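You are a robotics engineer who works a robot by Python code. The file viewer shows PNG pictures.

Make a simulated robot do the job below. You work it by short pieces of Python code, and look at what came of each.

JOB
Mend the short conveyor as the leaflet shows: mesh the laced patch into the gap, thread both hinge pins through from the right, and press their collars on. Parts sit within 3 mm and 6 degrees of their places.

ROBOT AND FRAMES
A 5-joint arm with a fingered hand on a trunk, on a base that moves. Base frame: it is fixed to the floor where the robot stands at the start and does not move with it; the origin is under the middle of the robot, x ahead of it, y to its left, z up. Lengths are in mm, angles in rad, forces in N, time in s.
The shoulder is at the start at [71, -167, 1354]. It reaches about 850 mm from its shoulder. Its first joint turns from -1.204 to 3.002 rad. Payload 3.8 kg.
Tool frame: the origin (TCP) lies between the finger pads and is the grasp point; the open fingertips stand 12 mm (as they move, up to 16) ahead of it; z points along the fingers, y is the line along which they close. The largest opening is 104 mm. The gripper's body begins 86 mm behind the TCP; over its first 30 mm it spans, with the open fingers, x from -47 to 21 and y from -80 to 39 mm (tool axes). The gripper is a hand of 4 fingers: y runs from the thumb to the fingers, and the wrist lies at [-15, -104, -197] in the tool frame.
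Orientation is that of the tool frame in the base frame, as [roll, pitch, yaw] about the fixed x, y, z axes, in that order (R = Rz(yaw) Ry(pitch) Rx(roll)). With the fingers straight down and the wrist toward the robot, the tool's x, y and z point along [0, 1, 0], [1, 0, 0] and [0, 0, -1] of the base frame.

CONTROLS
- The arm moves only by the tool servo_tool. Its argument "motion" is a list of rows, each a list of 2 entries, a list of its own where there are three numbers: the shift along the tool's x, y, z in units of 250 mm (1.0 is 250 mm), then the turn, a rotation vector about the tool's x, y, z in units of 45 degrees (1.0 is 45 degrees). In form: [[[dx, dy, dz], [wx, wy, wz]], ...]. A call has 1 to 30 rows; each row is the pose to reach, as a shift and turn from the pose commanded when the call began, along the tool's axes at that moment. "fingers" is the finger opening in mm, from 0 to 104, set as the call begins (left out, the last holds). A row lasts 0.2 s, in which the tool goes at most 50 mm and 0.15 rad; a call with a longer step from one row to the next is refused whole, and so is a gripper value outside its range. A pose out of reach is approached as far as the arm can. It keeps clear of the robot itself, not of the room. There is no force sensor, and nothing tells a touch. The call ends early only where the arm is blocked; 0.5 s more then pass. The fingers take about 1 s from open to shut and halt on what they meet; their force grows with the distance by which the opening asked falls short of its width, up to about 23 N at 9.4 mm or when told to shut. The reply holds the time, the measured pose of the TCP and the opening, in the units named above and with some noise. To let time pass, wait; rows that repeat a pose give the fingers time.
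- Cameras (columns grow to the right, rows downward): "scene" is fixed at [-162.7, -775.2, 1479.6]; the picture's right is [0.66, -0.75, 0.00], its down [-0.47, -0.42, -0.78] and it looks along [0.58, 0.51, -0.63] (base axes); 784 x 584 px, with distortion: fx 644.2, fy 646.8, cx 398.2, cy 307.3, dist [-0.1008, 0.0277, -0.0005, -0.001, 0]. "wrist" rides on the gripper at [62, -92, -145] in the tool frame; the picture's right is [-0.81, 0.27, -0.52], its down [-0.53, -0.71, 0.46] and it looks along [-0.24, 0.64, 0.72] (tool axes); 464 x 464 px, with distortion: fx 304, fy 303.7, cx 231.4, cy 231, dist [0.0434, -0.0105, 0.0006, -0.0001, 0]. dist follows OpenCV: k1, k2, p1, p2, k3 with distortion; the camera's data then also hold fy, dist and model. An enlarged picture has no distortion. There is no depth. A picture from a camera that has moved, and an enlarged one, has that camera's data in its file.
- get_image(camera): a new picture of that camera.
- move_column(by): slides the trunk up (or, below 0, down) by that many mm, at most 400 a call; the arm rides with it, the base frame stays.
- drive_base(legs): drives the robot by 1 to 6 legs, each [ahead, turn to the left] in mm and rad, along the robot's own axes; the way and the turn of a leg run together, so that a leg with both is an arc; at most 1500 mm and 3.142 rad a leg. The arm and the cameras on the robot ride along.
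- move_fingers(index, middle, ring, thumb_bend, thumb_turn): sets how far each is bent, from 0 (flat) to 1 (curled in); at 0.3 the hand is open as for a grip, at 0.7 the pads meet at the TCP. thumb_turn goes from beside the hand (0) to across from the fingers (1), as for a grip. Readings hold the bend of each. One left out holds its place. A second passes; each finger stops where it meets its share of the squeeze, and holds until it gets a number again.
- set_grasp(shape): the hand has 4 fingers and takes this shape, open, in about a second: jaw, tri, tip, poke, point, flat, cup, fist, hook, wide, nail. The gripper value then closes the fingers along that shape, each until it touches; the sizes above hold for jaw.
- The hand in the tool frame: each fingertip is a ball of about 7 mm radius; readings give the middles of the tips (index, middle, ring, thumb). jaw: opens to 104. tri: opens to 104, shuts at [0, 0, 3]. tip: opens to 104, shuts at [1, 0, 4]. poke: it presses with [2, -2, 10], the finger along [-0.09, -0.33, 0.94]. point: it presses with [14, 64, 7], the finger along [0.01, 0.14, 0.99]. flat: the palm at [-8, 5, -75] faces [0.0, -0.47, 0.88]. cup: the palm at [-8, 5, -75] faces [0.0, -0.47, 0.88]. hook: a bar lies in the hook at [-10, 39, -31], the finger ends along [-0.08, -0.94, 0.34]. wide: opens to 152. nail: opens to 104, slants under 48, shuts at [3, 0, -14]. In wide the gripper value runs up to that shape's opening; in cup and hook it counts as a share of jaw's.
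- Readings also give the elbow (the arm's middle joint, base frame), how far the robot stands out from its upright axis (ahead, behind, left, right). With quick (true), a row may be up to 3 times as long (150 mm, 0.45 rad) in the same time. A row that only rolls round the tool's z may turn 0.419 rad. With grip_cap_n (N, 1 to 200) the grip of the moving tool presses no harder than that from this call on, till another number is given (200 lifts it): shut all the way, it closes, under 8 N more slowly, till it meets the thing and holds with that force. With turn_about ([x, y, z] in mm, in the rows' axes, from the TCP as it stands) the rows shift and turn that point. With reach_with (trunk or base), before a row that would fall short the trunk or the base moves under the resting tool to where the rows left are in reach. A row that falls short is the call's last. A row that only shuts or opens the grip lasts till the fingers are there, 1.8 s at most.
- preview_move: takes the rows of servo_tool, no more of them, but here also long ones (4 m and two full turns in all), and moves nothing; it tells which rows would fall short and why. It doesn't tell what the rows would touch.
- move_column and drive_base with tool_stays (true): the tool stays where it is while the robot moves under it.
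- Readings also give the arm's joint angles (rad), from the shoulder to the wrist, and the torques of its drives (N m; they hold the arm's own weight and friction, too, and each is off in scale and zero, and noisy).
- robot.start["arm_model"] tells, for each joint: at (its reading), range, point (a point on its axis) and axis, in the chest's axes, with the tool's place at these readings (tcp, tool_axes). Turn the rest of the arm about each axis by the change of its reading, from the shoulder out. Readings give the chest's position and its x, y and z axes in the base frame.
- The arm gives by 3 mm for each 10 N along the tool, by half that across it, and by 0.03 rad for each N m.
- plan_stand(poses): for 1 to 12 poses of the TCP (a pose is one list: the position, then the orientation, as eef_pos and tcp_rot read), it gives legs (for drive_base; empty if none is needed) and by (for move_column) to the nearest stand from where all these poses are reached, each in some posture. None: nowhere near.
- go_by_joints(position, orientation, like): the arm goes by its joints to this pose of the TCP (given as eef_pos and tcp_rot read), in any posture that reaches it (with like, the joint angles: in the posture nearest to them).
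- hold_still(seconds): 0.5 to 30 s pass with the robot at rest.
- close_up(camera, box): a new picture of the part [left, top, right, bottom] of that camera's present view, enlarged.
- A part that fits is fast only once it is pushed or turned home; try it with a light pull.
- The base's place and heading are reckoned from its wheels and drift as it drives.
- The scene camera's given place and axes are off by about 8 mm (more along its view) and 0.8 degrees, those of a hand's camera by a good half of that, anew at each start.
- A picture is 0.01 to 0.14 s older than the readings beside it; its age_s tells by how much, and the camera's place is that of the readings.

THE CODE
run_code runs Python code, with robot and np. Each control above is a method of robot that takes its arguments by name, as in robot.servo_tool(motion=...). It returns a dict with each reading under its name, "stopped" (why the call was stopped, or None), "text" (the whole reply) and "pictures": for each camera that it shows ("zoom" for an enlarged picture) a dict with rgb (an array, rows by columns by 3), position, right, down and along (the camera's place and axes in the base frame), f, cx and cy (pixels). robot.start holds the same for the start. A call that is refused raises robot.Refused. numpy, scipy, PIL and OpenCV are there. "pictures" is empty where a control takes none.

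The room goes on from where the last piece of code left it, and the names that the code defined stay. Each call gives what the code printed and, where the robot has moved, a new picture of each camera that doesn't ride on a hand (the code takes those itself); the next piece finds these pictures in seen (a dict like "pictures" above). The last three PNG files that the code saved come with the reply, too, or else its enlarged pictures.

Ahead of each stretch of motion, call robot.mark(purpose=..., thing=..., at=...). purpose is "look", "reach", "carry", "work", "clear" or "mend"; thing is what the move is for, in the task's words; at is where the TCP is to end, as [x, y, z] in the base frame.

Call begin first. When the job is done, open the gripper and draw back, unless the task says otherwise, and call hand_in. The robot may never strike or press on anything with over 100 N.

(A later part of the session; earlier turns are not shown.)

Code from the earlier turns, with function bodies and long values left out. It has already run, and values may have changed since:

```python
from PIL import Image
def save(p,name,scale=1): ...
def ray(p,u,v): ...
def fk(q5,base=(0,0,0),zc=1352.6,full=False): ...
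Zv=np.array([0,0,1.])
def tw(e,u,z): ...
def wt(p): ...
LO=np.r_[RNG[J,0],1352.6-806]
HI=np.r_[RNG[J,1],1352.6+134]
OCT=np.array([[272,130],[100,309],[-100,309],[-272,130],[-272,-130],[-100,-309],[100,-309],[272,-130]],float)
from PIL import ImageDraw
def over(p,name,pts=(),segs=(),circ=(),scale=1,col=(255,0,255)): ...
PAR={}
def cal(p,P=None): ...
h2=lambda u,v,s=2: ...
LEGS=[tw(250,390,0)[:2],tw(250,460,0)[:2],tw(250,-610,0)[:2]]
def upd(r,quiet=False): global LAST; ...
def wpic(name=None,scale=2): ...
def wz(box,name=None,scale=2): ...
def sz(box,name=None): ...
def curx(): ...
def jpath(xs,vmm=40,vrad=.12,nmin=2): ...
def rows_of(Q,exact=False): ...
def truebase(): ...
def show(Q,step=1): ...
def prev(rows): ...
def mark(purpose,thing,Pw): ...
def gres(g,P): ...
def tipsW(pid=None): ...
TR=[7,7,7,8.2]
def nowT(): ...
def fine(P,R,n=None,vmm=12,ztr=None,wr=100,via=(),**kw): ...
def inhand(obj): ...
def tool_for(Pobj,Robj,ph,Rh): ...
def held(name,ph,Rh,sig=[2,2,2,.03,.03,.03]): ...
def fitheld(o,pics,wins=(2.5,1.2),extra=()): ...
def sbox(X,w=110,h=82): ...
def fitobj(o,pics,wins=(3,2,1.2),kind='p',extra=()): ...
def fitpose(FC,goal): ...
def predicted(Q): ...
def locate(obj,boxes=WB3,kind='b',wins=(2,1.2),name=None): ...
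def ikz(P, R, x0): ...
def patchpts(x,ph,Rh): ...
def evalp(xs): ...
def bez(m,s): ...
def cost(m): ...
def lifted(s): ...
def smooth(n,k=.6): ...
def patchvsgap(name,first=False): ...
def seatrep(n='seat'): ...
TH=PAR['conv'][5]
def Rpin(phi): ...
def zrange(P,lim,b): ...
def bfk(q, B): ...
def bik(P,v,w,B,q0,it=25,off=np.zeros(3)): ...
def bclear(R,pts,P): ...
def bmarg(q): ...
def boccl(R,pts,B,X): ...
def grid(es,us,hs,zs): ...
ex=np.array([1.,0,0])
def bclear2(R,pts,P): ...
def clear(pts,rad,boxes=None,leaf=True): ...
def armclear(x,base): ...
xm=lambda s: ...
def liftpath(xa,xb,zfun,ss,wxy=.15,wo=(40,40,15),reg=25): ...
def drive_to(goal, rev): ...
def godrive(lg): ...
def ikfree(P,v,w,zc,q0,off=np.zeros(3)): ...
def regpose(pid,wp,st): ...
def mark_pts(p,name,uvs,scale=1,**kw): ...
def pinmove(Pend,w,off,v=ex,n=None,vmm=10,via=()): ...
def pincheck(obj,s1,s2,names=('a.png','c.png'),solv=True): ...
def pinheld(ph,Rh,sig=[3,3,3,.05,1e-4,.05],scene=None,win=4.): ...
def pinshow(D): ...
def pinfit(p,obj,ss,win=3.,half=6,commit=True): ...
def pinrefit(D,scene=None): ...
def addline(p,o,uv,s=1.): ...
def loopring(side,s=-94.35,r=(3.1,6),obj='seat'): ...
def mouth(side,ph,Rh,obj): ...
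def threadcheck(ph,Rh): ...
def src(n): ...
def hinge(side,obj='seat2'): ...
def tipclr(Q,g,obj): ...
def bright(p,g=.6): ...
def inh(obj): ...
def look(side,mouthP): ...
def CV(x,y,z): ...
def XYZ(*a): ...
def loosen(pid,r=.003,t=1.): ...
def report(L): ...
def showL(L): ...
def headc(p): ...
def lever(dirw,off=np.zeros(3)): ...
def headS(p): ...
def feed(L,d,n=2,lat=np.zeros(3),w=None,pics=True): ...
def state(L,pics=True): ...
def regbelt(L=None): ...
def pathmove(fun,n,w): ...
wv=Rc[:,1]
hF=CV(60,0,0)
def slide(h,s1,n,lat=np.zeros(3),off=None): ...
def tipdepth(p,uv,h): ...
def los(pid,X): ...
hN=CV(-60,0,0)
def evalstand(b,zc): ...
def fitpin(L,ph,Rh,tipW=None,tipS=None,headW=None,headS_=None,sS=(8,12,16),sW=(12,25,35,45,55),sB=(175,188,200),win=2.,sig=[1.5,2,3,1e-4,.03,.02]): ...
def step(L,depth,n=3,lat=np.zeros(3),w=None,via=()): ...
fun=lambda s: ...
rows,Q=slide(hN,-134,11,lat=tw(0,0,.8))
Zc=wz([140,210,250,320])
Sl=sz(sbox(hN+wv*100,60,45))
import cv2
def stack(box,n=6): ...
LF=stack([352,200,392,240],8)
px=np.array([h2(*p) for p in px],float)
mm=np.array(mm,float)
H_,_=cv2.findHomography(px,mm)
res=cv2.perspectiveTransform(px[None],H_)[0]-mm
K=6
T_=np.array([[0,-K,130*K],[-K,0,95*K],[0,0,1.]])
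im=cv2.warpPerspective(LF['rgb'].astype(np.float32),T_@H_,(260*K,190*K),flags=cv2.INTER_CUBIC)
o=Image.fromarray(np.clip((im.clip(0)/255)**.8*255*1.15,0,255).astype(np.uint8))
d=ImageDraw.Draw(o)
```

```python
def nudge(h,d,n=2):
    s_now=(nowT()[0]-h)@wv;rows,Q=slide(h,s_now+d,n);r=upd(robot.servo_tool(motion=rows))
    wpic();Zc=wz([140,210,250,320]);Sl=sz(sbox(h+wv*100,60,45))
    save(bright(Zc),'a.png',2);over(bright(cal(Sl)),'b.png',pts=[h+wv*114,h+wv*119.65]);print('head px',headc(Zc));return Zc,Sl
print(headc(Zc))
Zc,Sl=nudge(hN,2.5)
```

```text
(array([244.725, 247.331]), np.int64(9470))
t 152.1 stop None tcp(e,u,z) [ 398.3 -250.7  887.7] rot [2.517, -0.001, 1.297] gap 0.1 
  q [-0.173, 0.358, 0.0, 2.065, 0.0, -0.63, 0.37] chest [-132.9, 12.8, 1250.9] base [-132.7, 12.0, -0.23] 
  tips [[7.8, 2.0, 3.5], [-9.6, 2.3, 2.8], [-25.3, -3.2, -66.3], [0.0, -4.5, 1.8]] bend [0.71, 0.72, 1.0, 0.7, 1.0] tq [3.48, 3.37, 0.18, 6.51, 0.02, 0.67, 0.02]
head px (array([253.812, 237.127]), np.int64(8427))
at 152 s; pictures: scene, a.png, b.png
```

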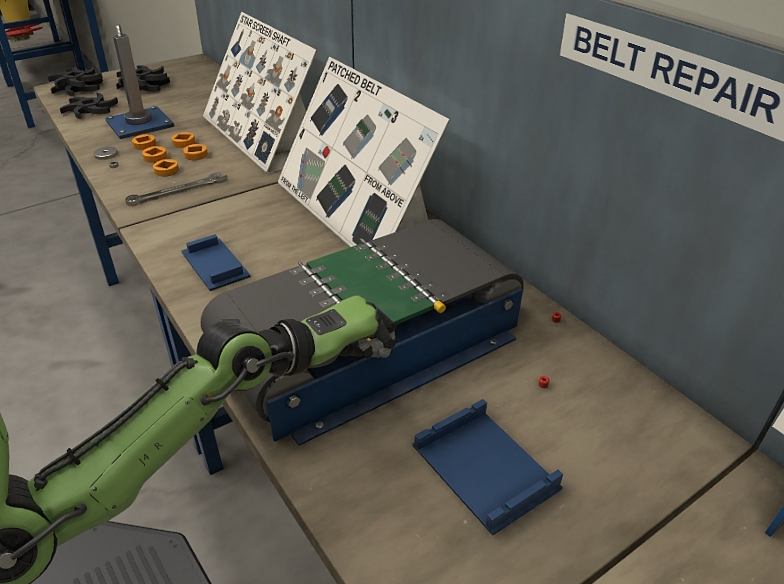

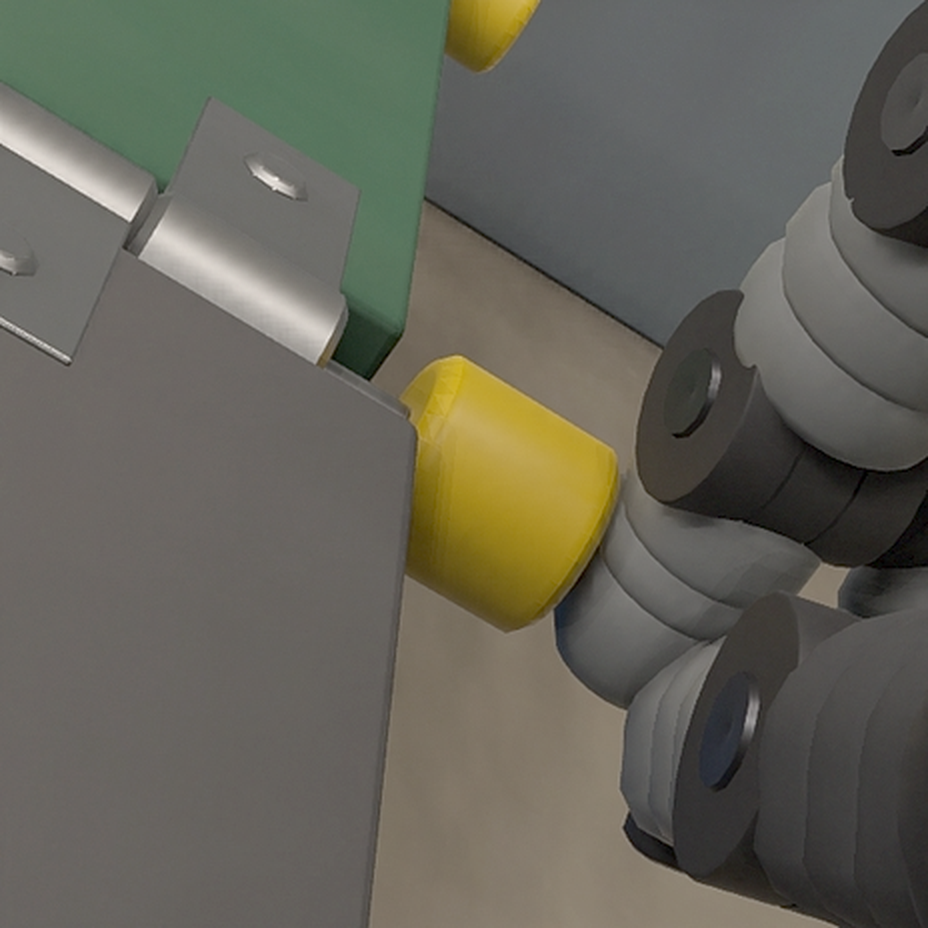

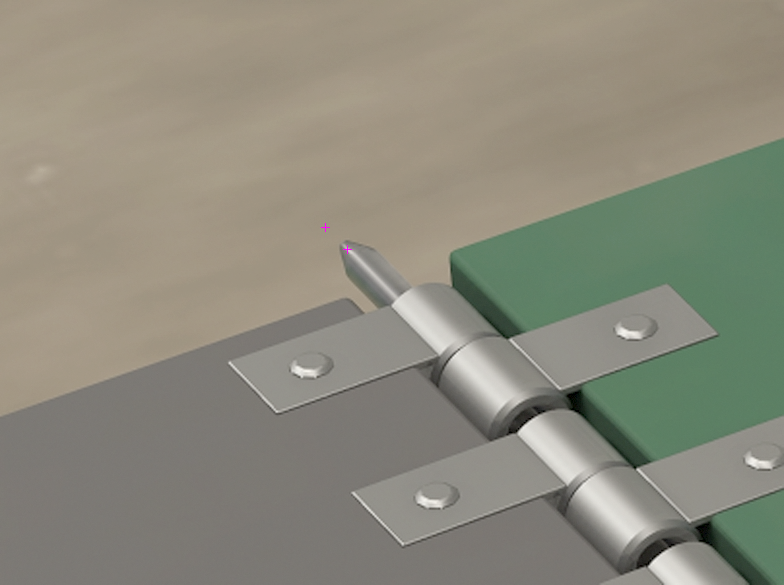

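```python
print(tipdepth(Sl,(345,246),hN))
Zc,Sl=nudge(hN,1.5)
```

```text
(np.float64(114.71), np.float64(0.11))
t 152.5 stop None tcp(e,u,z) [ 398.2 -248.9  889. ] rot [2.517, -0.001, 1.297] gap 0.1 
  q [-0.171, 0.353, 0.0, 2.063, 0.0, -0.63, 0.365] chest [-132.9, 12.8, 1250.8] base [-132.7, 12.0, -0.23] 
  tips [[7.8, 2.0, 3.5], [-9.6, 2.3, 2.8], [-25.3, -3.2, -66.3], [0.0, -4.5, 1.8]] bend [0.71, 0.72, 1.0, 0.7, 1.0] tq [3.63, 3.43, 0.15, 6.47, 0.0, 0.75, 0.04]
head px (array([256.395, 238.283]), np.int64(8198))
at 153 s; pictures: scene, a.png, b.png
```

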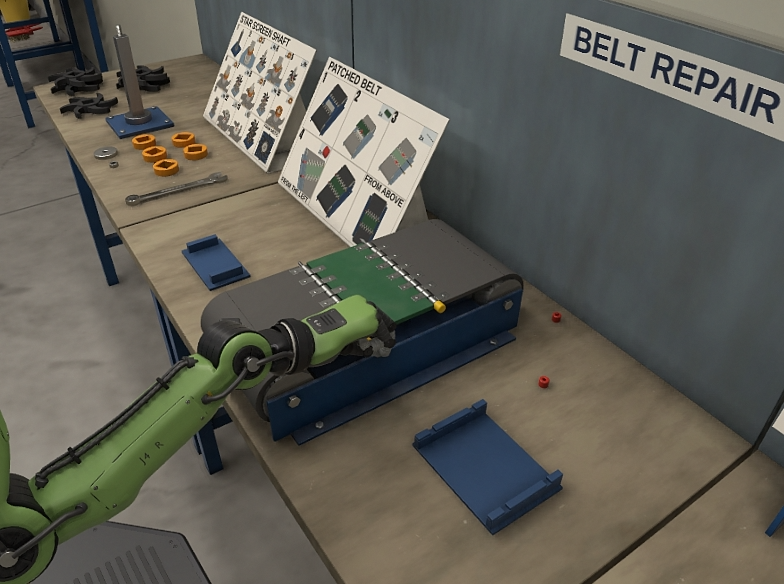

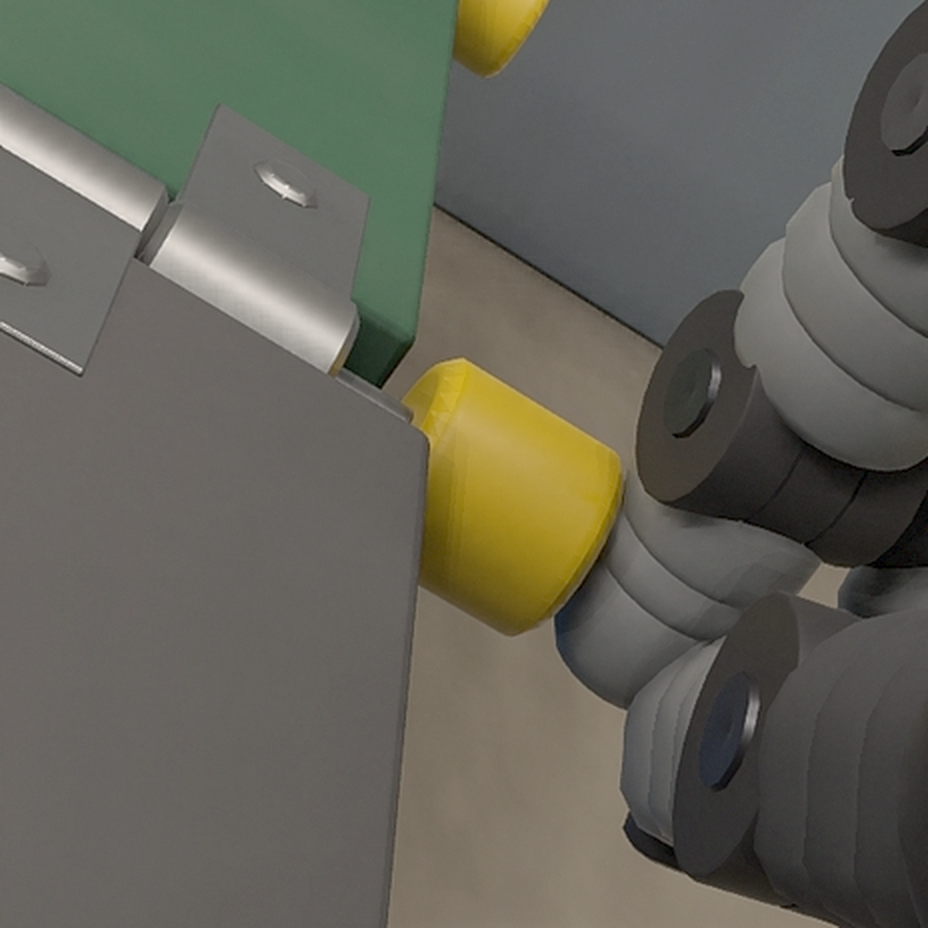

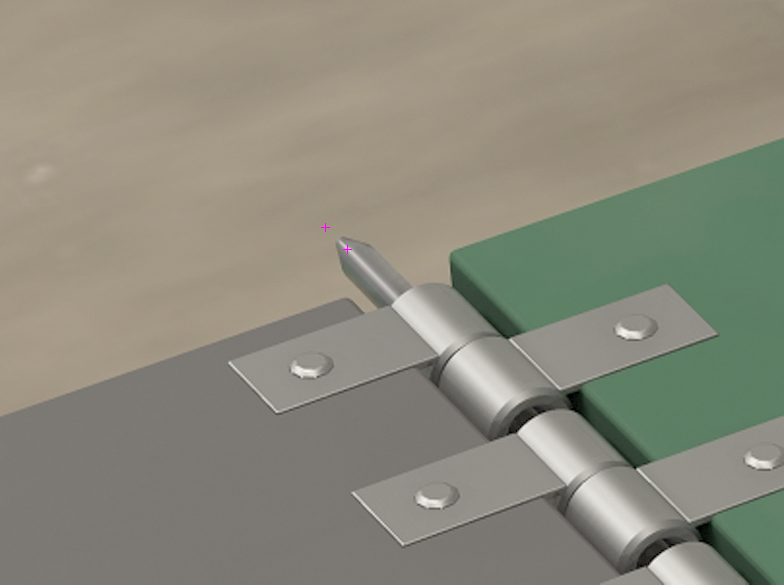

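```python
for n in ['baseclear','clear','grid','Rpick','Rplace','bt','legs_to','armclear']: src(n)
print(LO,HI,wt(PAR['col1'][:3]),wt(PAR['col2'][:3]))
print(robot.start['arm_model'])
```

```text
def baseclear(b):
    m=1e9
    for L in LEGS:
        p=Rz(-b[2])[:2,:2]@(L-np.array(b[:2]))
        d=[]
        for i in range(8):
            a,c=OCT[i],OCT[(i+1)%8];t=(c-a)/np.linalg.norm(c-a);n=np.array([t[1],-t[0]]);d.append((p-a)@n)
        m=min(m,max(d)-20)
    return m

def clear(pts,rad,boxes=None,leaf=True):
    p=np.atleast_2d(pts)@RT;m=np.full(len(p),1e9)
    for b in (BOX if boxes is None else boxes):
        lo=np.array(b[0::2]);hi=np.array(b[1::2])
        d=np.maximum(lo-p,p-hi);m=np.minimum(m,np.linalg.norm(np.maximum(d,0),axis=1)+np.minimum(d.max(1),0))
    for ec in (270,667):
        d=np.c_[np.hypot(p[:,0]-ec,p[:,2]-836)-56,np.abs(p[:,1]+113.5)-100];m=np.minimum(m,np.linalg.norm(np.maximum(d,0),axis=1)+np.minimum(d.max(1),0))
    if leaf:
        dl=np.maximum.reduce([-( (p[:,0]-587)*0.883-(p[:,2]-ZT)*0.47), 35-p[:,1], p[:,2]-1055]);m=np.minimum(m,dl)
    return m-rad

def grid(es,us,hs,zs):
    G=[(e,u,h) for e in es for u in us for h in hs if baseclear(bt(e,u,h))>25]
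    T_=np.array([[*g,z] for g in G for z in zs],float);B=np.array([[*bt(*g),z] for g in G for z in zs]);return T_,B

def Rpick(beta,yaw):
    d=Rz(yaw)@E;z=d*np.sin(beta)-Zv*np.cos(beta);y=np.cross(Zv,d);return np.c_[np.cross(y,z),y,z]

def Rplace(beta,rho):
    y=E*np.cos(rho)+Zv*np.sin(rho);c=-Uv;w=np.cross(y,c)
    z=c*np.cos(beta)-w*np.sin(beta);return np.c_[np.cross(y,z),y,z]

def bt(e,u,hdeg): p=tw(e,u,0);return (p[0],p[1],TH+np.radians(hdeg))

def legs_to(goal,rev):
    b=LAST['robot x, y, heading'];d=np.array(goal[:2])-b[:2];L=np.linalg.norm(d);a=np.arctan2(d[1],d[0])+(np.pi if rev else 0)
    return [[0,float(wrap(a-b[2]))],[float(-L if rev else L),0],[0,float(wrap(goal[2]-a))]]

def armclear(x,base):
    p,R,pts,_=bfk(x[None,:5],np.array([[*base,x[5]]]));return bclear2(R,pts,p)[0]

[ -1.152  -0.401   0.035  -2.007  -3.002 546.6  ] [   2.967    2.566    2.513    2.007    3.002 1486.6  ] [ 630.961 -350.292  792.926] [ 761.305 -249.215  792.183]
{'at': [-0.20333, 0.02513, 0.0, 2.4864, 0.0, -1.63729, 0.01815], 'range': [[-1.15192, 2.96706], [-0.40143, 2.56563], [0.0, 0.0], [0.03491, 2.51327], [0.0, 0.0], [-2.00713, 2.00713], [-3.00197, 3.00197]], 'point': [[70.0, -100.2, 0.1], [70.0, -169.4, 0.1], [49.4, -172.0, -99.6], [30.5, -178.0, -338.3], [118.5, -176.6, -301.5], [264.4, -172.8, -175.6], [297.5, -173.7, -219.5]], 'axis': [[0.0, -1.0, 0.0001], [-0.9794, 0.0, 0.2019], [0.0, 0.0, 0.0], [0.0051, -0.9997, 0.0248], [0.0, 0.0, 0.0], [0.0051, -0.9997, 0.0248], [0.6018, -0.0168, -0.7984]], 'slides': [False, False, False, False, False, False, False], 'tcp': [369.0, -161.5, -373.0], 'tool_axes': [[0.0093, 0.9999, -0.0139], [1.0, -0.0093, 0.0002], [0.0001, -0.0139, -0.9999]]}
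at 153 s; pictures: none, as the robot has not moved
```

```python
def HT(yt):
    return np.array([[4,yt+9,-10,8.5],[8,yt*.5+26,-29,9.5],[12,28,-63,13],[-10,28,-28,9.5],[-10,5,-28,8.5],[-28,28,-28,9.5],[-28,5,-28,8.5],[-10,28,-63,13],[-32,28,-65,13],
      [0,-yt-13,-14,10.5],[0,-yt*.6-30,-50,13],[0,-45,-85,18],[-12,0,-95,32],[-15,-35,-120,34],[-15,-70,-152,42],[62,-92,-145,25]],float)
def bclear3(R,pts,P,H):
    s,el,w=pts[:,1],pts[:,2],pts[:,3]
    A=np.stack([s+(el-s)*t for t in (0,.33,.66,1)]+[el+(w-el)*t for t in (.25,.5,.75,1)],1);Hh=np.stack([R@h+P for h in H[:,:3]],1)
    return (clear(A.reshape(-1,3),0).reshape(len(P),-1)-np.array([75,70,62,58,50,48,45,45])).min(1),(clear(Hh.reshape(-1,3),0).reshape(len(P),-1)-H[:,3]).min(1)
OC=np.array([.5,0,3.5]);C1=PAR['col1'][:3].copy();C1[2]=788;C2=PAR['col2'][:3].copy();C2[2]=788
def vb(b): return np.array([np.sin(np.radians(b)),0,np.cos(np.radians(b))])
def srch(P,w,beta,B,H,seeds):
    best=None
    for q0 in seeds:
        q,err,R,pts,p=bik(P,vb(beta),w,B,np.array(q0,float),it=22,off=OC);ca,ch=bclear3(R,pts,p,H);m=bmarg(q)
        sc=np.where(err<.3,np.minimum.reduce([m*100,ca,ch*3]),-999)
        cur=dict(q=q,sc=sc,ca=ca,ch=ch,m=m,R=R,pts=pts,p=p)
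        if best is None: best=cur
        else:
            k=sc>best['sc']
            for n in best: best[n][k]=cur[n][k]
    return best
T1,B1=grid(range(-120,101,40),range(-400,201,60),range(-40,61,10),range(1000,1401,50));print(len(B1))
import time;t0=time.time();RS={}
for nm,P in(('C1',C1),('C2',C2)):
    for beta in(-35,-20,0,20,35):
        b=srch(P,-Zv,beta,B1,HT(20),[[.5,.3,1.2,-.6,.3]]);RS[nm,beta]=b;k=np.argsort(-b['sc'])[:3]
        print(nm,beta,'n>10:',(b['sc']>10).sum(),'n>20',(b['sc']>20).sum(),[(T1[i].tolist(),round(b['m'][i],2),round(b['ca'][i]),round(b['ch'][i],1),wt(b['R'][i][:,1]).round(1).tolist()) for i in k if b['sc'][i]>-50])
print(time.time()-t0)
```

```text
5526
C1 -35 n>10: 1908 n>20 1589 [([-40.0, 20.0, 30.0, 1200.0], np.float64(0.37), 91, np.float64(8.1), [0.8, -0.7, 0.0]), ([0.0, -340.0, 50.0, 1200.0], np.float64(0.51), 91, np.float64(8.0), [0.8, -0.6, -0.0]), ([0.0, -40.0, 30.0, 1250.0], np.float64(0.56), 91, np.float64(8.0), [0.7, -0.7, 0.0])]
C1 -20 n>10: 1770 n>20 1495 [([40.0, 20.0, 40.0, 1400.0], np.float64(0.65), 85, np.float64(13.4), [0.6, -0.8, 0.0]), ([-80.0, -160.0, 50.0, 1400.0], np.float64(0.47), 75, np.float64(13.4), [0.5, -0.9, -0.0]), ([-80.0, 80.0, 20.0, 1200.0], np.float64(0.66), 42, np.float64(13.4), [0.1, -1.0, -0.0])]
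C1 0 n>10: 1550 n>20 1262 [([80.0, -220.0, 50.0, 1350.0], np.float64(0.45), 132, np.float64(13.0), [1.0, -0.0, 0.0]), ([80.0, -220.0, 30.0, 1400.0], np.float64(0.84), 128, np.float64(13.0), [1.0, -0.1, -0.0]), ([80.0, -40.0, 50.0, 1400.0], np.float64(0.4), 95, np.float64(13.0), [0.9, -0.5, -0.0])]
C1 20 n>10: 1164 n>20 916 [([-40.0, -220.0, 60.0, 1350.0], np.float64(0.47), 129, np.float64(11.0), [0.8, 0.7, 0.0]), ([-40.0, -220.0, 20.0, 1400.0], np.float64(0.47), 111, np.float64(11.0), [0.9, 0.4, 0.0]), ([-80.0, -280.0, 10.0, 1200.0], np.float64(0.43), 101, np.float64(11.0), [0.8, 0.5, 0.0])]
C1 35 n>10: 1170 n>20 954 [([0.0, -100.0, 20.0, 1350.0], np.float64(0.86), 76, np.float64(8.6), [0.9, 0.5, 0.0]), ([80.0, -280.0, 20.0, 1350.0], np.float64(0.54), 108, np.float64(8.6), [0.6, 0.8, 0.0]), ([-80.0, -160.0, 10.0, 1150.0], np.float64(0.61), 39, np.float64(8.6), [0.8, 0.5, -0.0])]
C2 -35 n>10: 411 n>20 145 [([-80.0, -220.0, 40.0, 1250.0], np.float64(0.46), 32, np.float64(8.0), [0.7, -0.7, -0.0]), ([0.0, -160.0, 20.0, 1150.0], np.float64(0.74), 32, np.float64(8.0), [0.7, -0.7, -0.0]), ([-40.0, -160.0, 30.0, 1300.0], np.float64(0.36), 35, np.float64(8.0), [0.8, -0.7, -0.0])]
C2 -20 n>10: 44 n>20 0 [([40.0, -40.0, 20.0, 1300.0], np.float64(0.73), 36, np.float64(3.9), [0.7, -0.7, -0.0]), ([-80.0, -340.0, 60.0, 1250.0], np.float64(0.36), 36, np.float64(3.9), [0.7, -0.7, -0.0]), ([40.0, -100.0, 30.0, 1300.0], np.float64(0.88), 36, np.float64(3.8), [0.7, -0.7, -0.0])]
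C2 0 n>10: 0 n>20 0 [([80.0, -100.0, 50.0, 1400.0], np.float64(0.41), 54, np.float64(0.3), [0.5, -0.9, 0.0]), ([-40.0, -280.0, 60.0, 1100.0], np.float64(0.23), 30, np.float64(0.2), [0.5, -0.9, -0.0]), ([-40.0, -160.0, 50.0, 1150.0], np.float64(0.41), 38, np.float64(0.2), [0.5, -0.9, -0.0])]
C2 20 n>10: 0 n>20 0 [([40.0, -340.0, 0.0, 1050.0], np.float64(0.02), 44, np.float64(-1.6), [0.6, 0.8, 0.0]), ([40.0, -340.0, 0.0, 1100.0], np.float64(0.03), 80, np.float64(-1.7), [0.6, 0.8, -0.0]), ([40.0, -340.0, 0.0, 1000.0], np.float64(0.01), 15, np.float64(-1.7), [0.6, 0.8, 0.0])]
C2 35 n>10: 0 n>20 0 [([80.0, -160.0, 60.0, 1400.0], np.float64(0.61), 73, np.float64(-10.6), [0.4, 0.9, 0.0]), ([80.0, -220.0, 60.0, 1350.0], np.float64(0.67), 78, np.float64(-11.2), [0.3, 1.0, 0.0]), ([40.0, -340.0, 0.0, 1150.0], np.float64(0.01), 69, np.float64(-11.9), [0.4, 0.9, 0.0])]
13.752289295196533
at 153 s; pictures: none, as the robot has not moved
```

```python
T2,B2=grid(range(-240,81,40),range(-100,601,50),range(-70,71,10),range(1000,1451,50));print(len(B2));t0=time.time()
for nm,h in(('near',hN),('far',hF)):
    for beta in(-45,-35,-25,0):
        b=srch(h+wv*118,-wv,beta,B2,HT(15),[[.3,0.,1.2,-.3,-.8],[.6,.5,1.,0,-1.5]]);RS[nm,beta]=b;k=np.argsort(-b['sc'])[:4]
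        print(nm,beta,'n>10:',(b['sc']>10).sum(),'n>20',(b['sc']>20).sum())
        for i in k:
            if b['sc'][i]>-50: print('    ',T2[i].tolist(),b['q'][i].round(2),round(b['m'][i],2),round(b['ca'][i]),round(b['ch'][i],1),'y',wt(b['R'][i][:,1]).round(1).tolist())
print(time.time()-t0)
```

```text
13920
near -45 n>10: 1027 n>20 856
     [-120.0, 450.0, 30.0, 1400.0] [-0.5   0.97  1.47 -1.01  0.67] 0.65 175 21.3 y [1.0, -0.0, -0.2]
     [-240.0, 450.0, 20.0, 1300.0] [ 0.25  0.78  1.25 -1.15 -0.05] 0.86 175 21.3 y [1.0, -0.0, -0.2]
     [-200.0, 300.0, 50.0, 1450.0] [-0.4   0.84  1.24 -1.09  0.78] 0.75 176 21.3 y [1.0, -0.0, -0.2]
     [-160.0, 450.0, 20.0, 1350.0] [-0.08  0.83  1.47 -1.14  0.19] 0.87 176 21.3 y [1.0, -0.0, -0.2]
near -35 n>10: 659 n>20 519
     [-160.0, 350.0, 40.0, 1400.0] [-0.31  0.85  1.41 -1.33  0.36] 0.67 186 22.4 y [0.9, -0.0, -0.4]
     [-120.0, 500.0, 20.0, 1350.0] [-0.14  0.87  1.43 -1.2   0.02] 0.81 185 22.4 y [0.9, -0.0, -0.4]
     [-200.0, 350.0, 50.0, 1450.0] [-0.31  0.83  1.04 -1.07  0.51] 0.74 184 22.4 y [0.9, -0.0, -0.3]
     [-160.0, 350.0, 50.0, 1450.0] [-0.47  0.84  1.22 -1.14  0.63] 0.68 184 22.4 y [0.9, -0.0, -0.3]
near -25 n>10: 532 n>20 412
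     [-240.0, 300.0, 60.0, 1400.0] [-0.45  0.91  1.11 -1.25  0.65] 0.7 181 23.0 y [1.0, -0.0, -0.3]
     [-200.0, 550.0, 30.0, 1300.0] [-0.29  1.09  1.2  -1.    0.26] 0.86 181 23.0 y [1.0, -0.0, -0.3]
     [-240.0, 350.0, 50.0, 1350.0] [-0.42  1.    1.28 -1.3   0.54] 0.71 181 23.0 y [1.0, -0.0, -0.3]
     [-200.0, 600.0, 30.0, 1300.0] [-0.29  1.11  1.02 -0.82  0.28] 0.72 180 23.0 y [1.0, -0.0, -0.2]
near 0 n>10: 552 n>20 421
     [-240.0, 500.0, 30.0, 1100.0] [-0.59  1.55  1.61 -1.46  0.45] 0.55 95 20.6 y [1.0, -0.0, -0.2]
     [-120.0, 600.0, 10.0, 1050.0] [-0.38  1.56  1.84 -1.35  0.09] 0.65 108 18.2 y [1.0, -0.0, -0.3]
     [-200.0, 550.0, 20.0, 1050.0] [-0.26  1.46  1.7  -1.39 -0.03] 0.61 109 18.2 y [1.0, -0.0, -0.3]
     [-240.0, 600.0, 20.0, 1000.0] [ 0.13  1.32  1.45 -1.22 -0.48] 0.79 103 17.3 y [0.9, -0.0, -0.4]
far -45 n>10: 963 n>20 814
     [-200.0, 200.0, 50.0, 1350.0] [ 0.08  0.86  1.13 -1.29  0.43] 0.71 171 21.3 y [1.0, -0.0, -0.2]
     [-120.0, 450.0, 20.0, 1300.0] [ 0.25  0.78  1.25 -1.15 -0.04] 0.86 174 21.3 y [1.0, -0.0, -0.2]
     [-80.0, 300.0, 50.0, 1450.0] [-0.4   0.85  1.24 -1.09  0.78] 0.75 176 21.3 y [1.0, -0.0, -0.2]
     [-120.0, 300.0, 50.0, 1450.0] [-0.24  0.83  1.05 -1.    0.66] 0.75 176 21.3 y [1.0, -0.0, -0.2]
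far -35 n>10: 666 n>20 532
     [-80.0, 350.0, 50.0, 1450.0] [-0.31  0.83  1.04 -1.07  0.51] 0.74 180 22.3 y [0.9, -0.0, -0.3]
     [-120.0, 350.0, 40.0, 1350.0] [-0.13  0.91  1.29 -1.29  0.3 ] 0.72 181 22.3 y [1.0, -0.0, -0.3]
     [-120.0, 250.0, 60.0, 1450.0] [-0.27  0.82  0.98 -1.15  0.63] 0.68 181 22.3 y [1.0, -0.0, -0.3]
     [-120.0, 300.0, 50.0, 1400.0] [-0.25  0.88  1.19 -1.24  0.51] 0.77 181 22.3 y [1.0, -0.0, -0.3]
far -25 n>10: 543 n>20 420
     [-120.0, 300.0, 60.0, 1400.0] [-0.45  0.91  1.11 -1.25  0.65] 0.7 181 23.0 y [1.0, -0.0, -0.3]
     [-80.0, 550.0, 30.0, 1300.0] [-0.29  1.09  1.2  -1.    0.26] 0.86 181 23.0 y [1.0, -0.0, -0.3]
     [-120.0, 350.0, 50.0, 1350.0] [-0.42  1.    1.28 -1.3   0.54] 0.71 181 23.0 y [1.0, -0.0, -0.3]
     [-80.0, 600.0, 30.0, 1300.0] [-0.29  1.11  1.02 -0.82  0.28] 0.72 180 23.0 y [1.0, -0.0, -0.2]
far 0 n>10: 500 n>20 401
     [-240.0, 450.0, 40.0, 1000.0] [-0.15  1.48  1.28 -1.33  0.05] 0.68 92 21.1 y [1.0, -0.0, -0.1]
     [-240.0, 350.0, 60.0, 1200.0] [-0.52  1.23  1.03 -1.31  0.41] 0.64 102 19.3 y [1.0, -0.0, -0.2]
     [-240.0, 550.0, 40.0, 1050.0] [-0.17  1.41  0.93 -0.97 -0.02] 0.63 103 19.1 y [1.0, -0.0, -0.2]
     [-240.0, 450.0, 50.0, 1150.0] [-0.45  1.33  1.   -1.15  0.28] 0.7 104 19.0 y [1.0, -0.0, -0.2]
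54.525360107421875
at 153 s; pictures: none, as the robot has not moved
```

```python
T3,B3=grid(range(-200,81,40),range(-100,351,50),range(-10,91,10),range(1150,1451,50));print(len(B3));t0=time.time();R3={}
for beta in(-35,-45):
    R3['C1',beta]=srch(C1,-Zv,beta,B3,HT(20),[[.5,.3,1.2,-.6,.3]]);R3['C2',beta]=srch(C2,-Zv,beta,B3,HT(20),[[.5,.3,1.2,-.6,.3]])
    for nm,h in(('near',hN),('far',hF)): R3[nm,beta]=srch(h+wv*118,-wv,beta,B3,HT(15),[[0.,.8,1.2,-1.1,.4]])
def okk(nm,beta):
    b=R3[nm,beta];return (b['sc']>-900)&(b['m']>.2)&(b['ca']>25)&(b['ch']>(3 if nm in('C1','C2') else 8))
for beta in(-35,-45):
    print('beta',beta)
    for u in range(-100,351,50):
        for e in range(-200,81,40):
            k=(T3[:,0]==e)&(T3[:,1]==u);hs=[sorted(set(T3[k&okk(nm,beta),2].astype(int))) for nm in('C1','C2','near','far')]
            if (hs[0] or hs[1]) and (hs[2] or hs[3]): print(e,u,[(h[0].item(),h[-1].item()) if h else None for h in hs])
print(time.time()-t0,LEGS,[wt([*l,0]).round() for l in LEGS],OCT)
```

```text
4732
beta -35
-200 -100 [(10, 40), None, (80, 90), (80, 90)]
-160 -100 [(0, 60), None, (80, 90), (80, 90)]
-120 -100 [(-10, 50), None, (70, 90), (80, 90)]
-80 -100 [(-10, 50), (10, 10), None, (80, 90)]
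-40 -100 [(-10, 50), (0, 20), None, (80, 90)]
0 -100 [(-10, 50), (-10, 60), None, (70, 90)]
-200 -50 [(10, 30), None, (70, 90), (80, 90)]
-160 -50 [(0, 50), None, (70, 90), (70, 90)]
-120 -50 [(-10, 50), None, (70, 90), (70, 90)]
-80 -50 [(-10, 50), None, None, (70, 90)]
-40 -50 [(-10, 50), (60, 60), None, (70, 90)]
0 -50 [(-10, 50), (-10, 10), None, (70, 90)]
-200 0 [(20, 30), None, (70, 90), (70, 90)]
-160 0 [(0, 50), None, (70, 90), (70, 90)]
-120 0 [(-10, 50), None, (60, 90), (70, 90)]
-80 0 [(-10, 50), None, (80, 80), (70, 90)]
-40 0 [(-10, 40), None, None, (70, 90)]
0 0 [(-10, 40), None, None, (60, 90)]
40 0 [(-10, 40), (40, 50), None, (80, 80)]
-200 50 [(30, 30), None, (60, 90), (70, 90)]
-160 50 [(10, 20), None, (60, 90), (60, 90)]
-120 50 [(-10, 40), None, (60, 90), (60, 90)]
-80 50 [(-10, 40), None, (70, 90), (60, 90)]
-40 50 [(-10, 40), None, (80, 90), (60, 90)]
0 50 [(-10, 40), None, None, (60, 90)]
40 50 [(-10, 40), (50, 50), None, (70, 90)]
80 50 [(-10, 40), (40, 40), None, (80, 90)]
-120 100 [(10, 20), None, (60, 90), (60, 90)]
-80 100 [(-10, 40), None, (60, 90), (60, 90)]
-40 100 [(-10, 40), None, (70, 90), (60, 90)]
0 100 [(-10, 40), None, (70, 90), (60, 90)]
40 100 [(-10, 30), (50, 50), (80, 90), (60, 90)]
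80 100 [(10, 20), None, None, (70, 70)]
-80 150 [(-10, 40), None, (50, 90), (50, 90)]
-40 150 [(0, 30), None, (60, 80), (50, 90)]
0 150 [(-10, 30), (50, 50), (60, 80), (50, 90)]
beta -45
9.875301837921143 [array([339.977, 314.667]), array([357.566, 382.422]), array([  88.699, -653.248])] [array([249., 390.,   0.]), array([249., 460.,   0.]), array([ 251., -610.,    0.])] [[ 272.  130.]
 [ 100.  309.]
 [-100.  309.]
 [-272.  130.]
 [-272. -130.]
 [-100. -309.]
 [ 100. -309.]
 [ 272. -130.]]
at 153 s; pictures: none, as the robot has not moved
```

```python
tb=truebase();eb=wt([tb[0],tb[1],0]);print(eb,np.degrees(tb[2]-TH))
zs=np.arange(1100,1451,50);Bn=np.array([[*tb,z] for z in zs])
for beta in(-25,-35):
    b=srch(C1,-Zv,beta,Bn,HT(20),[[.5,.3,1.2,-.6,.3],[.2,.6,1.2,0,.8]])
    for i,z in enumerate(zs):
        if b['sc'][i]>-900: print(beta,z,b['q'][i].round(2),'m',b['m'][i].round(2),'arm',b['ca'][i].round(),'hand',b['ch'][i].round(1),'y',wt(b['R'][i][:,1]).round(2),'z',wt(b['R'][i][:,2]).round(2))
for beta in(-25,-35):
  for hd in(70,80,90):
    Bn=np.array([[tb[0],tb[1],TH+np.radians(hd),z] for z in (1200,1250,1300,1350,1400)])
    for nm,h in(('far',hF),('near',hN)):
        b=srch(h+wv*118,-wv,beta,Bn,HT(15),[[0.,.8,1.2,-1.1,.4]])
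        print(beta,hd,nm,[(int(Bn[i,3]),round(b['m'][i].item(),2),int(b['ca'][i]),int(b['ch'][i]),round(wt(b['R'][i][:,1])[2].item(),1)) for i in range(5) if b['sc'][i]>-900])
P,R=nowT();Sx=sz(sbox(P+R@[0,0,-30],110,82));over(bright(cal(Sx)),'a.png',circ=[(P+R@h[:3],h[3]) for h in HT(4)[[5,6,9,10]]])
```

```text
[-131.56   -23.449    0.   ] 2.7932852537227473
-25 1100 [ 0.85  0.32  1.   -1.13  0.97] m 0.7 arm 21.0 hand 13.1 y [ 0.6 -0.8 -0. ] z [ 0.34  0.25 -0.91]
-25 1150 [ 0.82  0.31  0.87 -0.98  0.96] m 0.57 arm 42.0 hand 13.1 y [ 0.61 -0.79 -0.  ] z [ 0.33  0.26 -0.91]
-25 1200 [ 0.84  0.29  0.67 -0.79  0.94] m 0.37 arm 75.0 hand 13.1 y [ 0.63 -0.78 -0.  ] z [ 0.33  0.27 -0.91]
-35 1100 [ 0.75  0.33  1.11 -1.06  1.18] m 0.73 arm 22.0 hand 8.0 y [ 0.5  -0.87 -0.  ] z [ 0.5   0.29 -0.82]
-35 1150 [ 0.72  0.32  0.99 -0.9   1.18] m 0.69 arm 40.0 hand 8.0 y [ 0.52 -0.86 -0.  ] z [ 0.49  0.3  -0.82]
-35 1200 [ 0.73  0.3   0.8  -0.72  1.16] m 0.5 arm 59.0 hand 8.0 y [ 0.54 -0.84 -0.  ] z [ 0.48  0.31 -0.82]
-35 1250 [ 0.82  0.28  0.44 -0.44  1.12] m 0.14 arm 85.0 hand 8.0 y [ 0.56 -0.83 -0.  ] z [ 0.48  0.32 -0.82]
-25 70 far [(1300, 0.11, 127, 16, -0.6)]
-25 70 near [(1400, 0.08, 152, 15, -0.7)]
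-25 80 far [(1300, 0.1, 122, 22, -0.0), (1350, 0.25, 145, 22, -0.2), (1400, 0.44, 168, 20, -0.4)]
-25 80 near [(1400, 0.09, 151, 21, -0.3)]
-25 90 far [(1300, 0.04, 116, 22, 0.4), (1350, 0.22, 141, 22, 0.2), (1400, 0.41, 161, 22, -0.0)]
-25 90 near [(1400, 0.07, 150, 23, -0.0)]
-35 70 far [(1250, 0.02, 103, 21, -0.1), (1300, 0.13, 124, 22, -0.2), (1350, 0.26, 150, 22, -0.4)]
-35 70 near [(1400, 0.11, 152, 21, -0.4)]
-35 80 far [(1300, 0.11, 122, 21, 0.2), (1350, 0.26, 144, 21, 0.1), (1400, 0.42, 163, 22, -0.1)]
-35 80 near [(1400, 0.12, 155, 22, -0.1)]
-35 90 far [(1300, 0.05, 112, 20, 0.5), (1350, 0.22, 131, 21, 0.3), (1400, 0.4, 151, 21, 0.2)]
-35 90 near [(1400, 0.1, 147, 21, 0.1)]
at 153 s; pictures: a.png
```

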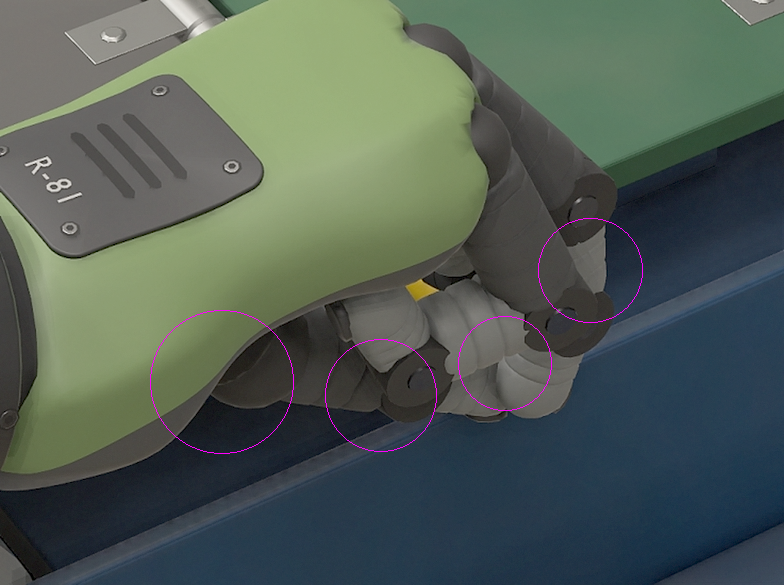

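```python
def toolpt(p,uv,x):
    o,d=ray(cal(p),*uv);P,R=nowT();o=R.T@(o-P);d=R.T@d;return (o+d*(x-o[0])/d[0]).round(1)
print(toolpt(Sx,(562,322),-36),toolpt(Sx,(415,383),-33),toolpt(Sx,(583,208),-17))
BETA=-35;VB=vb(BETA);ZC=1180.;x0=curx()
xg,e,Rg_,Pg_=ikfree(C1,VB,-Zv,ZC,[.73,.3,.85,-.8,1.16],off=OC);xh,e2,Rh_,Ph_=ikfree(C1+Zv*38,VB,-Zv,ZC,xg,off=OC);print(xg.round(2),xh.round(2),e,e2,wt(Ph_).round())
xa=np.r_[xh[:5],x0[5]]
P0,R0=nowT();x1,e,_,_=ikfree(P0+tw(3,-28,8),ex,wv,x0[5],x0)
Q=jpath([x1,xa],vmm=40,vrad=.12);show(Q,2);rows=rows_of(Q);print(len(rows),prev(rows))
```

```text
[-36.   18.1 -34. ] [-33.   -7.1 -49.2] [-17.   35.3 -28.3]
[   0.72    0.31    0.89   -0.8     1.17 1180.  ] [   0.72    0.32    1.01   -0.93    1.18 1180.  ] 3.464664938611067e-13 2.4111882927119295e-13 [ 629. -352.  829.]
[  -0.18    0.44    2.06   -0.6     0.44 1250.8 ] [ 404. -261.  894.] z [ 0.6  -0.01 -0.8 ] x [-0.    1.   -0.01] clr 36
[  -0.18    0.48    2.02   -0.58    0.59 1250.8 ] [ 407. -274.  886.] z [ 0.59  0.05 -0.81] x [0.05 0.99 0.09] clr 40
[  -0.13    0.47    1.92   -0.59    0.77 1250.8 ] [ 424. -288.  871.] z [ 0.57  0.12 -0.81] x [0.15 0.96 0.25] clr 38
[  -0.01    0.46    1.76   -0.62    0.94 1250.8 ] [ 461. -315.  859.] z [ 0.57  0.17 -0.81] x [0.3  0.87 0.4 ] clr 47
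[   0.19    0.43    1.54   -0.68    1.08 1250.8 ] [ 515. -346.  856.] z [ 0.57  0.2  -0.8 ] x [0.45 0.73 0.51] clr 41
[   0.43    0.39    1.3    -0.78    1.15 1250.8 ] [ 572. -364.  866.] z [ 0.55  0.23 -0.8 ] x [0.59 0.57 0.57] clr 64
[   0.65    0.34    1.08   -0.89    1.18 1250.8 ] [ 616. -358.  889.] z [ 0.51  0.27 -0.81] x [0.68 0.45 0.58] clr 90
[   0.72    0.32    1.01   -0.93    1.18 1250.8 ] [ 629. -352.  899.] z [ 0.49  0.29 -0.82] x [0.7  0.42 0.57] clr 97
14 every row is in reach
at 153 s; pictures: scene
```

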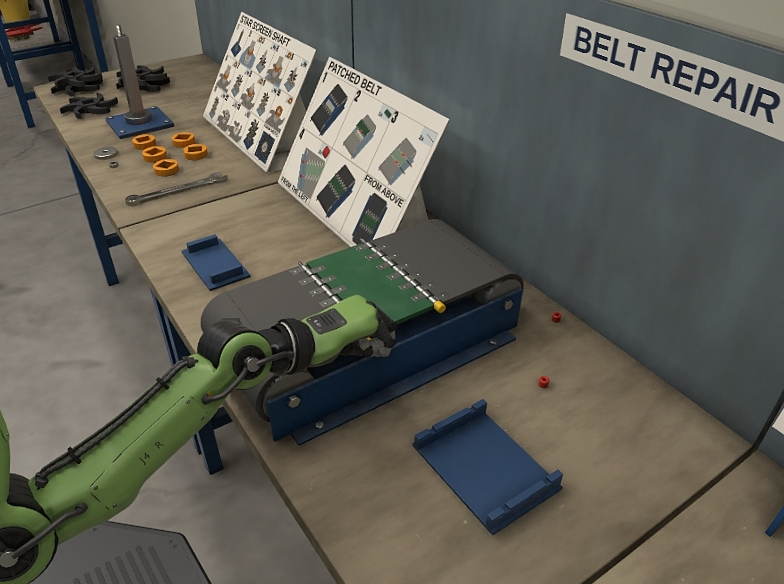

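```python
def HT(yt):
    return np.array([[4,yt+10,-10,8.5],[8,yt*.5+30,-29,9.5],[12,28,-63,13],[-10,21,-34,9.5],[-10,-6,-47,8.5],[-28,21,-34,9.5],[-28,-6,-47,8.5],[-10,28,-63,13],[-32,28,-65,13],
      [0,-yt-13,-14,10.5],[0,-yt*.6-30,-50,13],[0,-45,-85,18],[-12,0,-95,32],[-15,-35,-120,34],[-15,-70,-152,42],[62,-92,-145,25]],float)
Pa,Ra=fk(xa[:5],truebase(),xa[5])
rows,Q=pinmove(Pa+Ra@OC,-Zv,OC,v=VB,n=12,via=[P0+R0@OC+tw(4,-28,6)]);show(Q,2);pv=prev(rows);print(pv)
if pv.startswith('every'):
    mark('reach','first collar',Pg_)
    r=upd(robot.servo_tool(motion=rows))
    r=upd(robot.set_grasp(shape='tip'))
    r=upd(robot.move_column(by=ZC-curx()[5]))
    wp=wpic();P,R=nowT();Sx=sz(sbox(P+R@[0,0,-10],130,97));H=HT(59)
    over(bright(cal(Sx)),'a.png',circ=[(P+R@h[:3],h[3]) for h in H[:11]]+list(zip(tipsW(),TR)),pts=[PAR['col1'][:3]]);over(bright(cal(wp)),'b.png',scale=2,pts=[PAR['col1'][:3],PAR['col2'][:3]],circ=list(zip(tipsW(),TR)))
```

```text
n 12 end [   0.73    0.32    1.01   -0.93    1.18 1250.8 ] marg 0.46 z [ 0.49  0.3  -0.82]
[  -0.17    0.4     2.06   -0.63    0.46 1250.8 ] [ 404. -254.  890.] z [ 0.58  0.02 -0.81] x [0.02 1.   0.04] clr 28
[  -0.11    0.46    1.98   -0.65    0.68 1250.8 ] [ 428. -278.  894.] z [ 0.58  0.09 -0.81] x [0.12 0.97 0.19] clr 46
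[   0.06    0.42    1.82   -0.72    0.86 1250.8 ] [ 477. -296.  896.] z [ 0.58  0.16 -0.8 ] x [0.28 0.89 0.37] clr 59
[   0.26    0.38    1.62   -0.83    1.02 1250.8 ] [ 531. -316.  897.] z [ 0.56  0.21 -0.8 ] x [0.45 0.73 0.51] clr 75
[   0.47    0.35    1.37   -0.92    1.13 1250.8 ] [ 581. -334.  898.] z [ 0.53  0.26 -0.81] x [0.59 0.57 0.57] clr 81
[   0.66    0.33    1.11   -0.94    1.17 1250.8 ] [ 618. -348.  899.] z [ 0.5   0.29 -0.82] x [0.68 0.45 0.58] clr 91
[   0.73    0.32    1.01   -0.93    1.18 1250.8 ] [ 630. -352.  900.] z [ 0.49  0.3  -0.82] x [0.7  0.42 0.57] clr 97
every row is in reach
t 155.6 stop None tcp(e,u,z) [ 623.2 -363.5  902. ] rot [3.138, -0.616, 0.267] gap 0.1 
  q [0.719, 0.321, 0.0, 1.021, 0.0, -0.929, 1.183] chest [-132.9, 12.9, 1250.9] base [-132.7, 12.0, -0.23] 
  tips [[7.8, 2.0, 3.5], [-9.6, 2.3, 2.8], [-25.3, -3.2, -66.3], [0.0, -4.5, 1.8]] bend [0.71, 0.72, 1.0, 0.7, 1.0] tq [10.66, 4.09, 0.15, 7.14, 0.01, 0.61, 0.02]
t 156.5 stop None tcp(e,u,z) [ 623.1 -363.8  901.9] rot [3.138, -0.616, 0.267] gap 95.7 
  q [0.717, 0.323, 0.0, 1.023, 0.0, -0.929, 1.183] chest [-132.8, 12.8, 1250.9] base [-132.7, 12.0, -0.23] 
  tips [[0.7, 55.1, 4.3], [-8.9, -5.9, -44.3], [-24.9, -6.5, -55.5], [-0.3, -53.0, 2.3]] bend [0.33, 0.91, 0.96, 0.33, 0.98] tq [10.91, 4.03, 0.17, 6.83, 0.0, 0.62, 0.02]
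t 158.1 stop None tcp(e,u,z) [ 623.2 -362.3  832.1] rot [3.138, -0.616, 0.269] gap 98.9 
  q [0.719, 0.321, 0.0, 1.023, 0.0, -0.929, 1.183] chest [-132.9, 11.7, 1181.0] base [-132.7, 12.0, -0.23] 
  tips [[0.2, 57.2, 2.1], [-9.8, -4.3, -46.6], [-24.9, -7.1, -55.3], [0.2, -59.9, 2.5]] bend [0.3, 0.93, 0.95, 0.34, 0.98] tq [10.63, 3.6, 0.2, 6.42, 0.01, 0.69, 0.02]
at 158 s; pictures: scene, a.png, b.png
```

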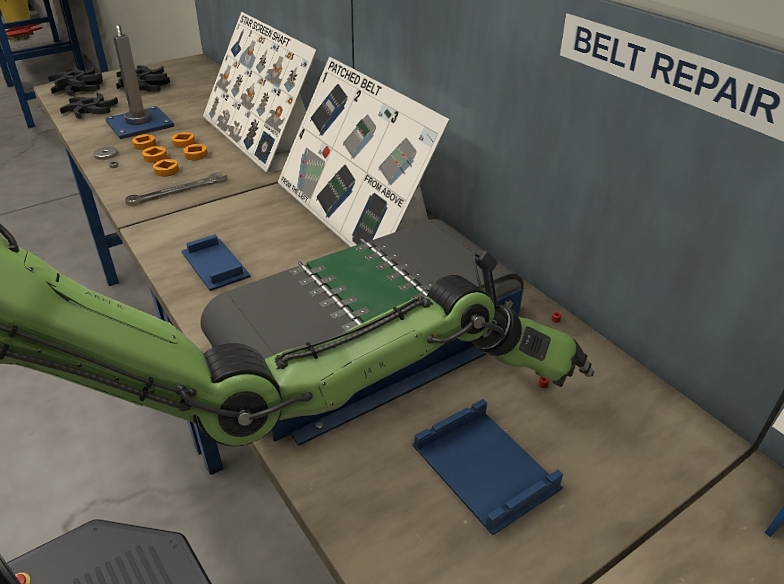

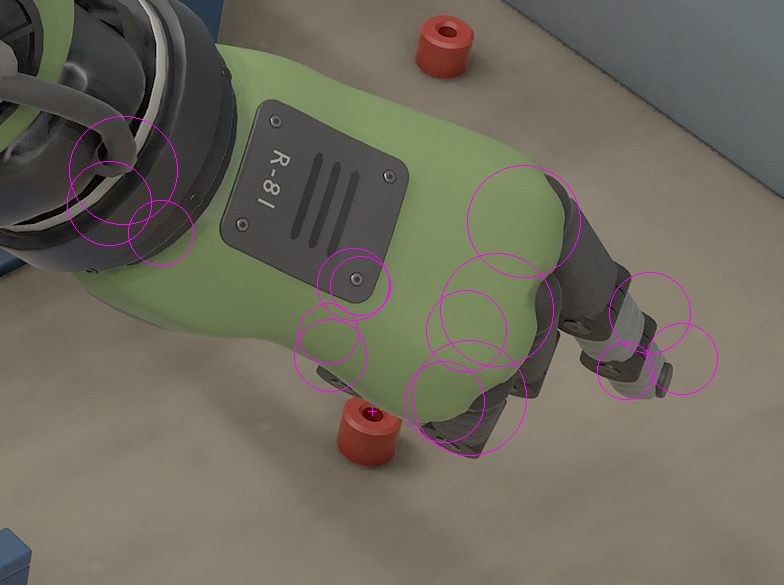

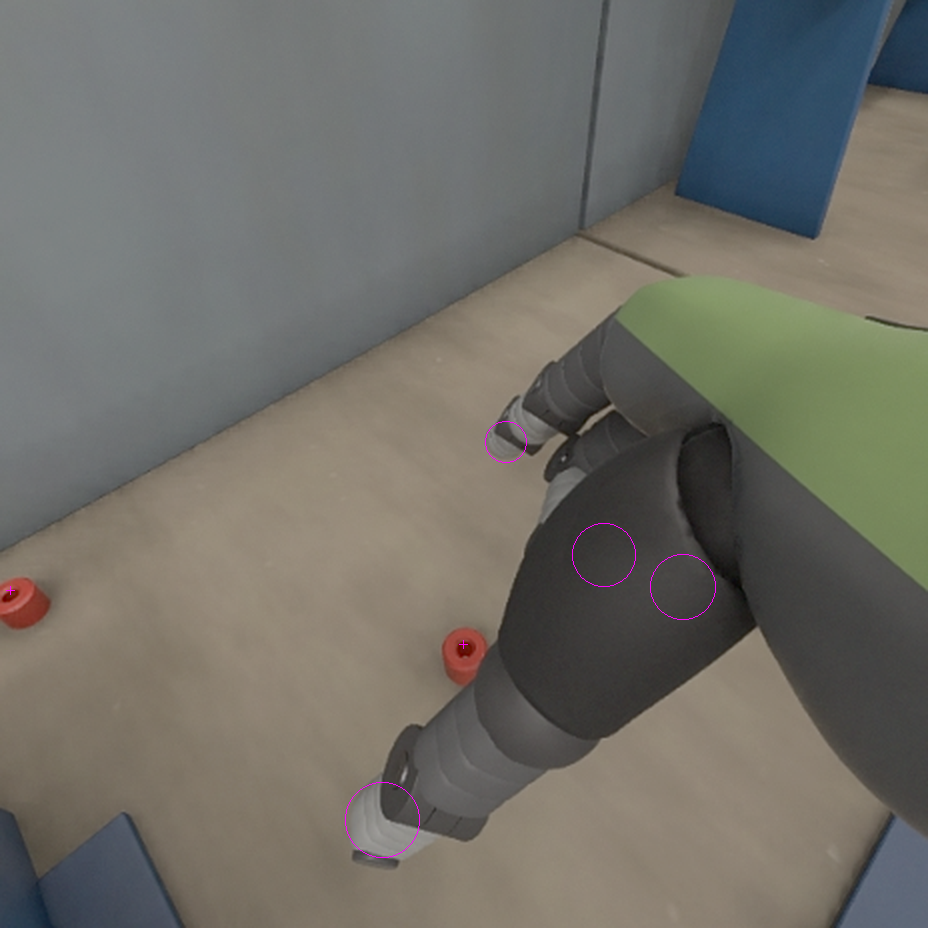

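```python
def colsegs(top,axis=Zv,L_=12.,rs=(6.7,3.7)):
    a=np.linspace(0,2*np.pi,25);x=np.cross(axis,[.3,.5,.1]);x/=np.linalg.norm(x);y=np.cross(axis,x);S=[]
    for rr,d in [(r_,0) for r_ in rs]+[(7.5,L_-.8)]:
        Pq=[top-axis*d+rr*(x*np.cos(t)+y*np.sin(t)) for t in a];S+=list(zip(Pq[:-1],Pq[1:]))
    return S
Z1=wz([202,297,262,357]);Z2=wz([0,270,60,330]);S1=sz(sbox(tipsW()[0],48,36))
over(bright(cal(Z1)),'a.png',scale=1.5,pts=[PAR['col1'][:3]]);over(bright(cal(Z2)),'b.png',scale=1.5,pts=[PAR['col2'][:3]]);over(bright(cal(S1)),'c.png',circ=[(tipsW()[0],7)])
```

```text
at 158 s; pictures: a.png, b.png, c.png
```

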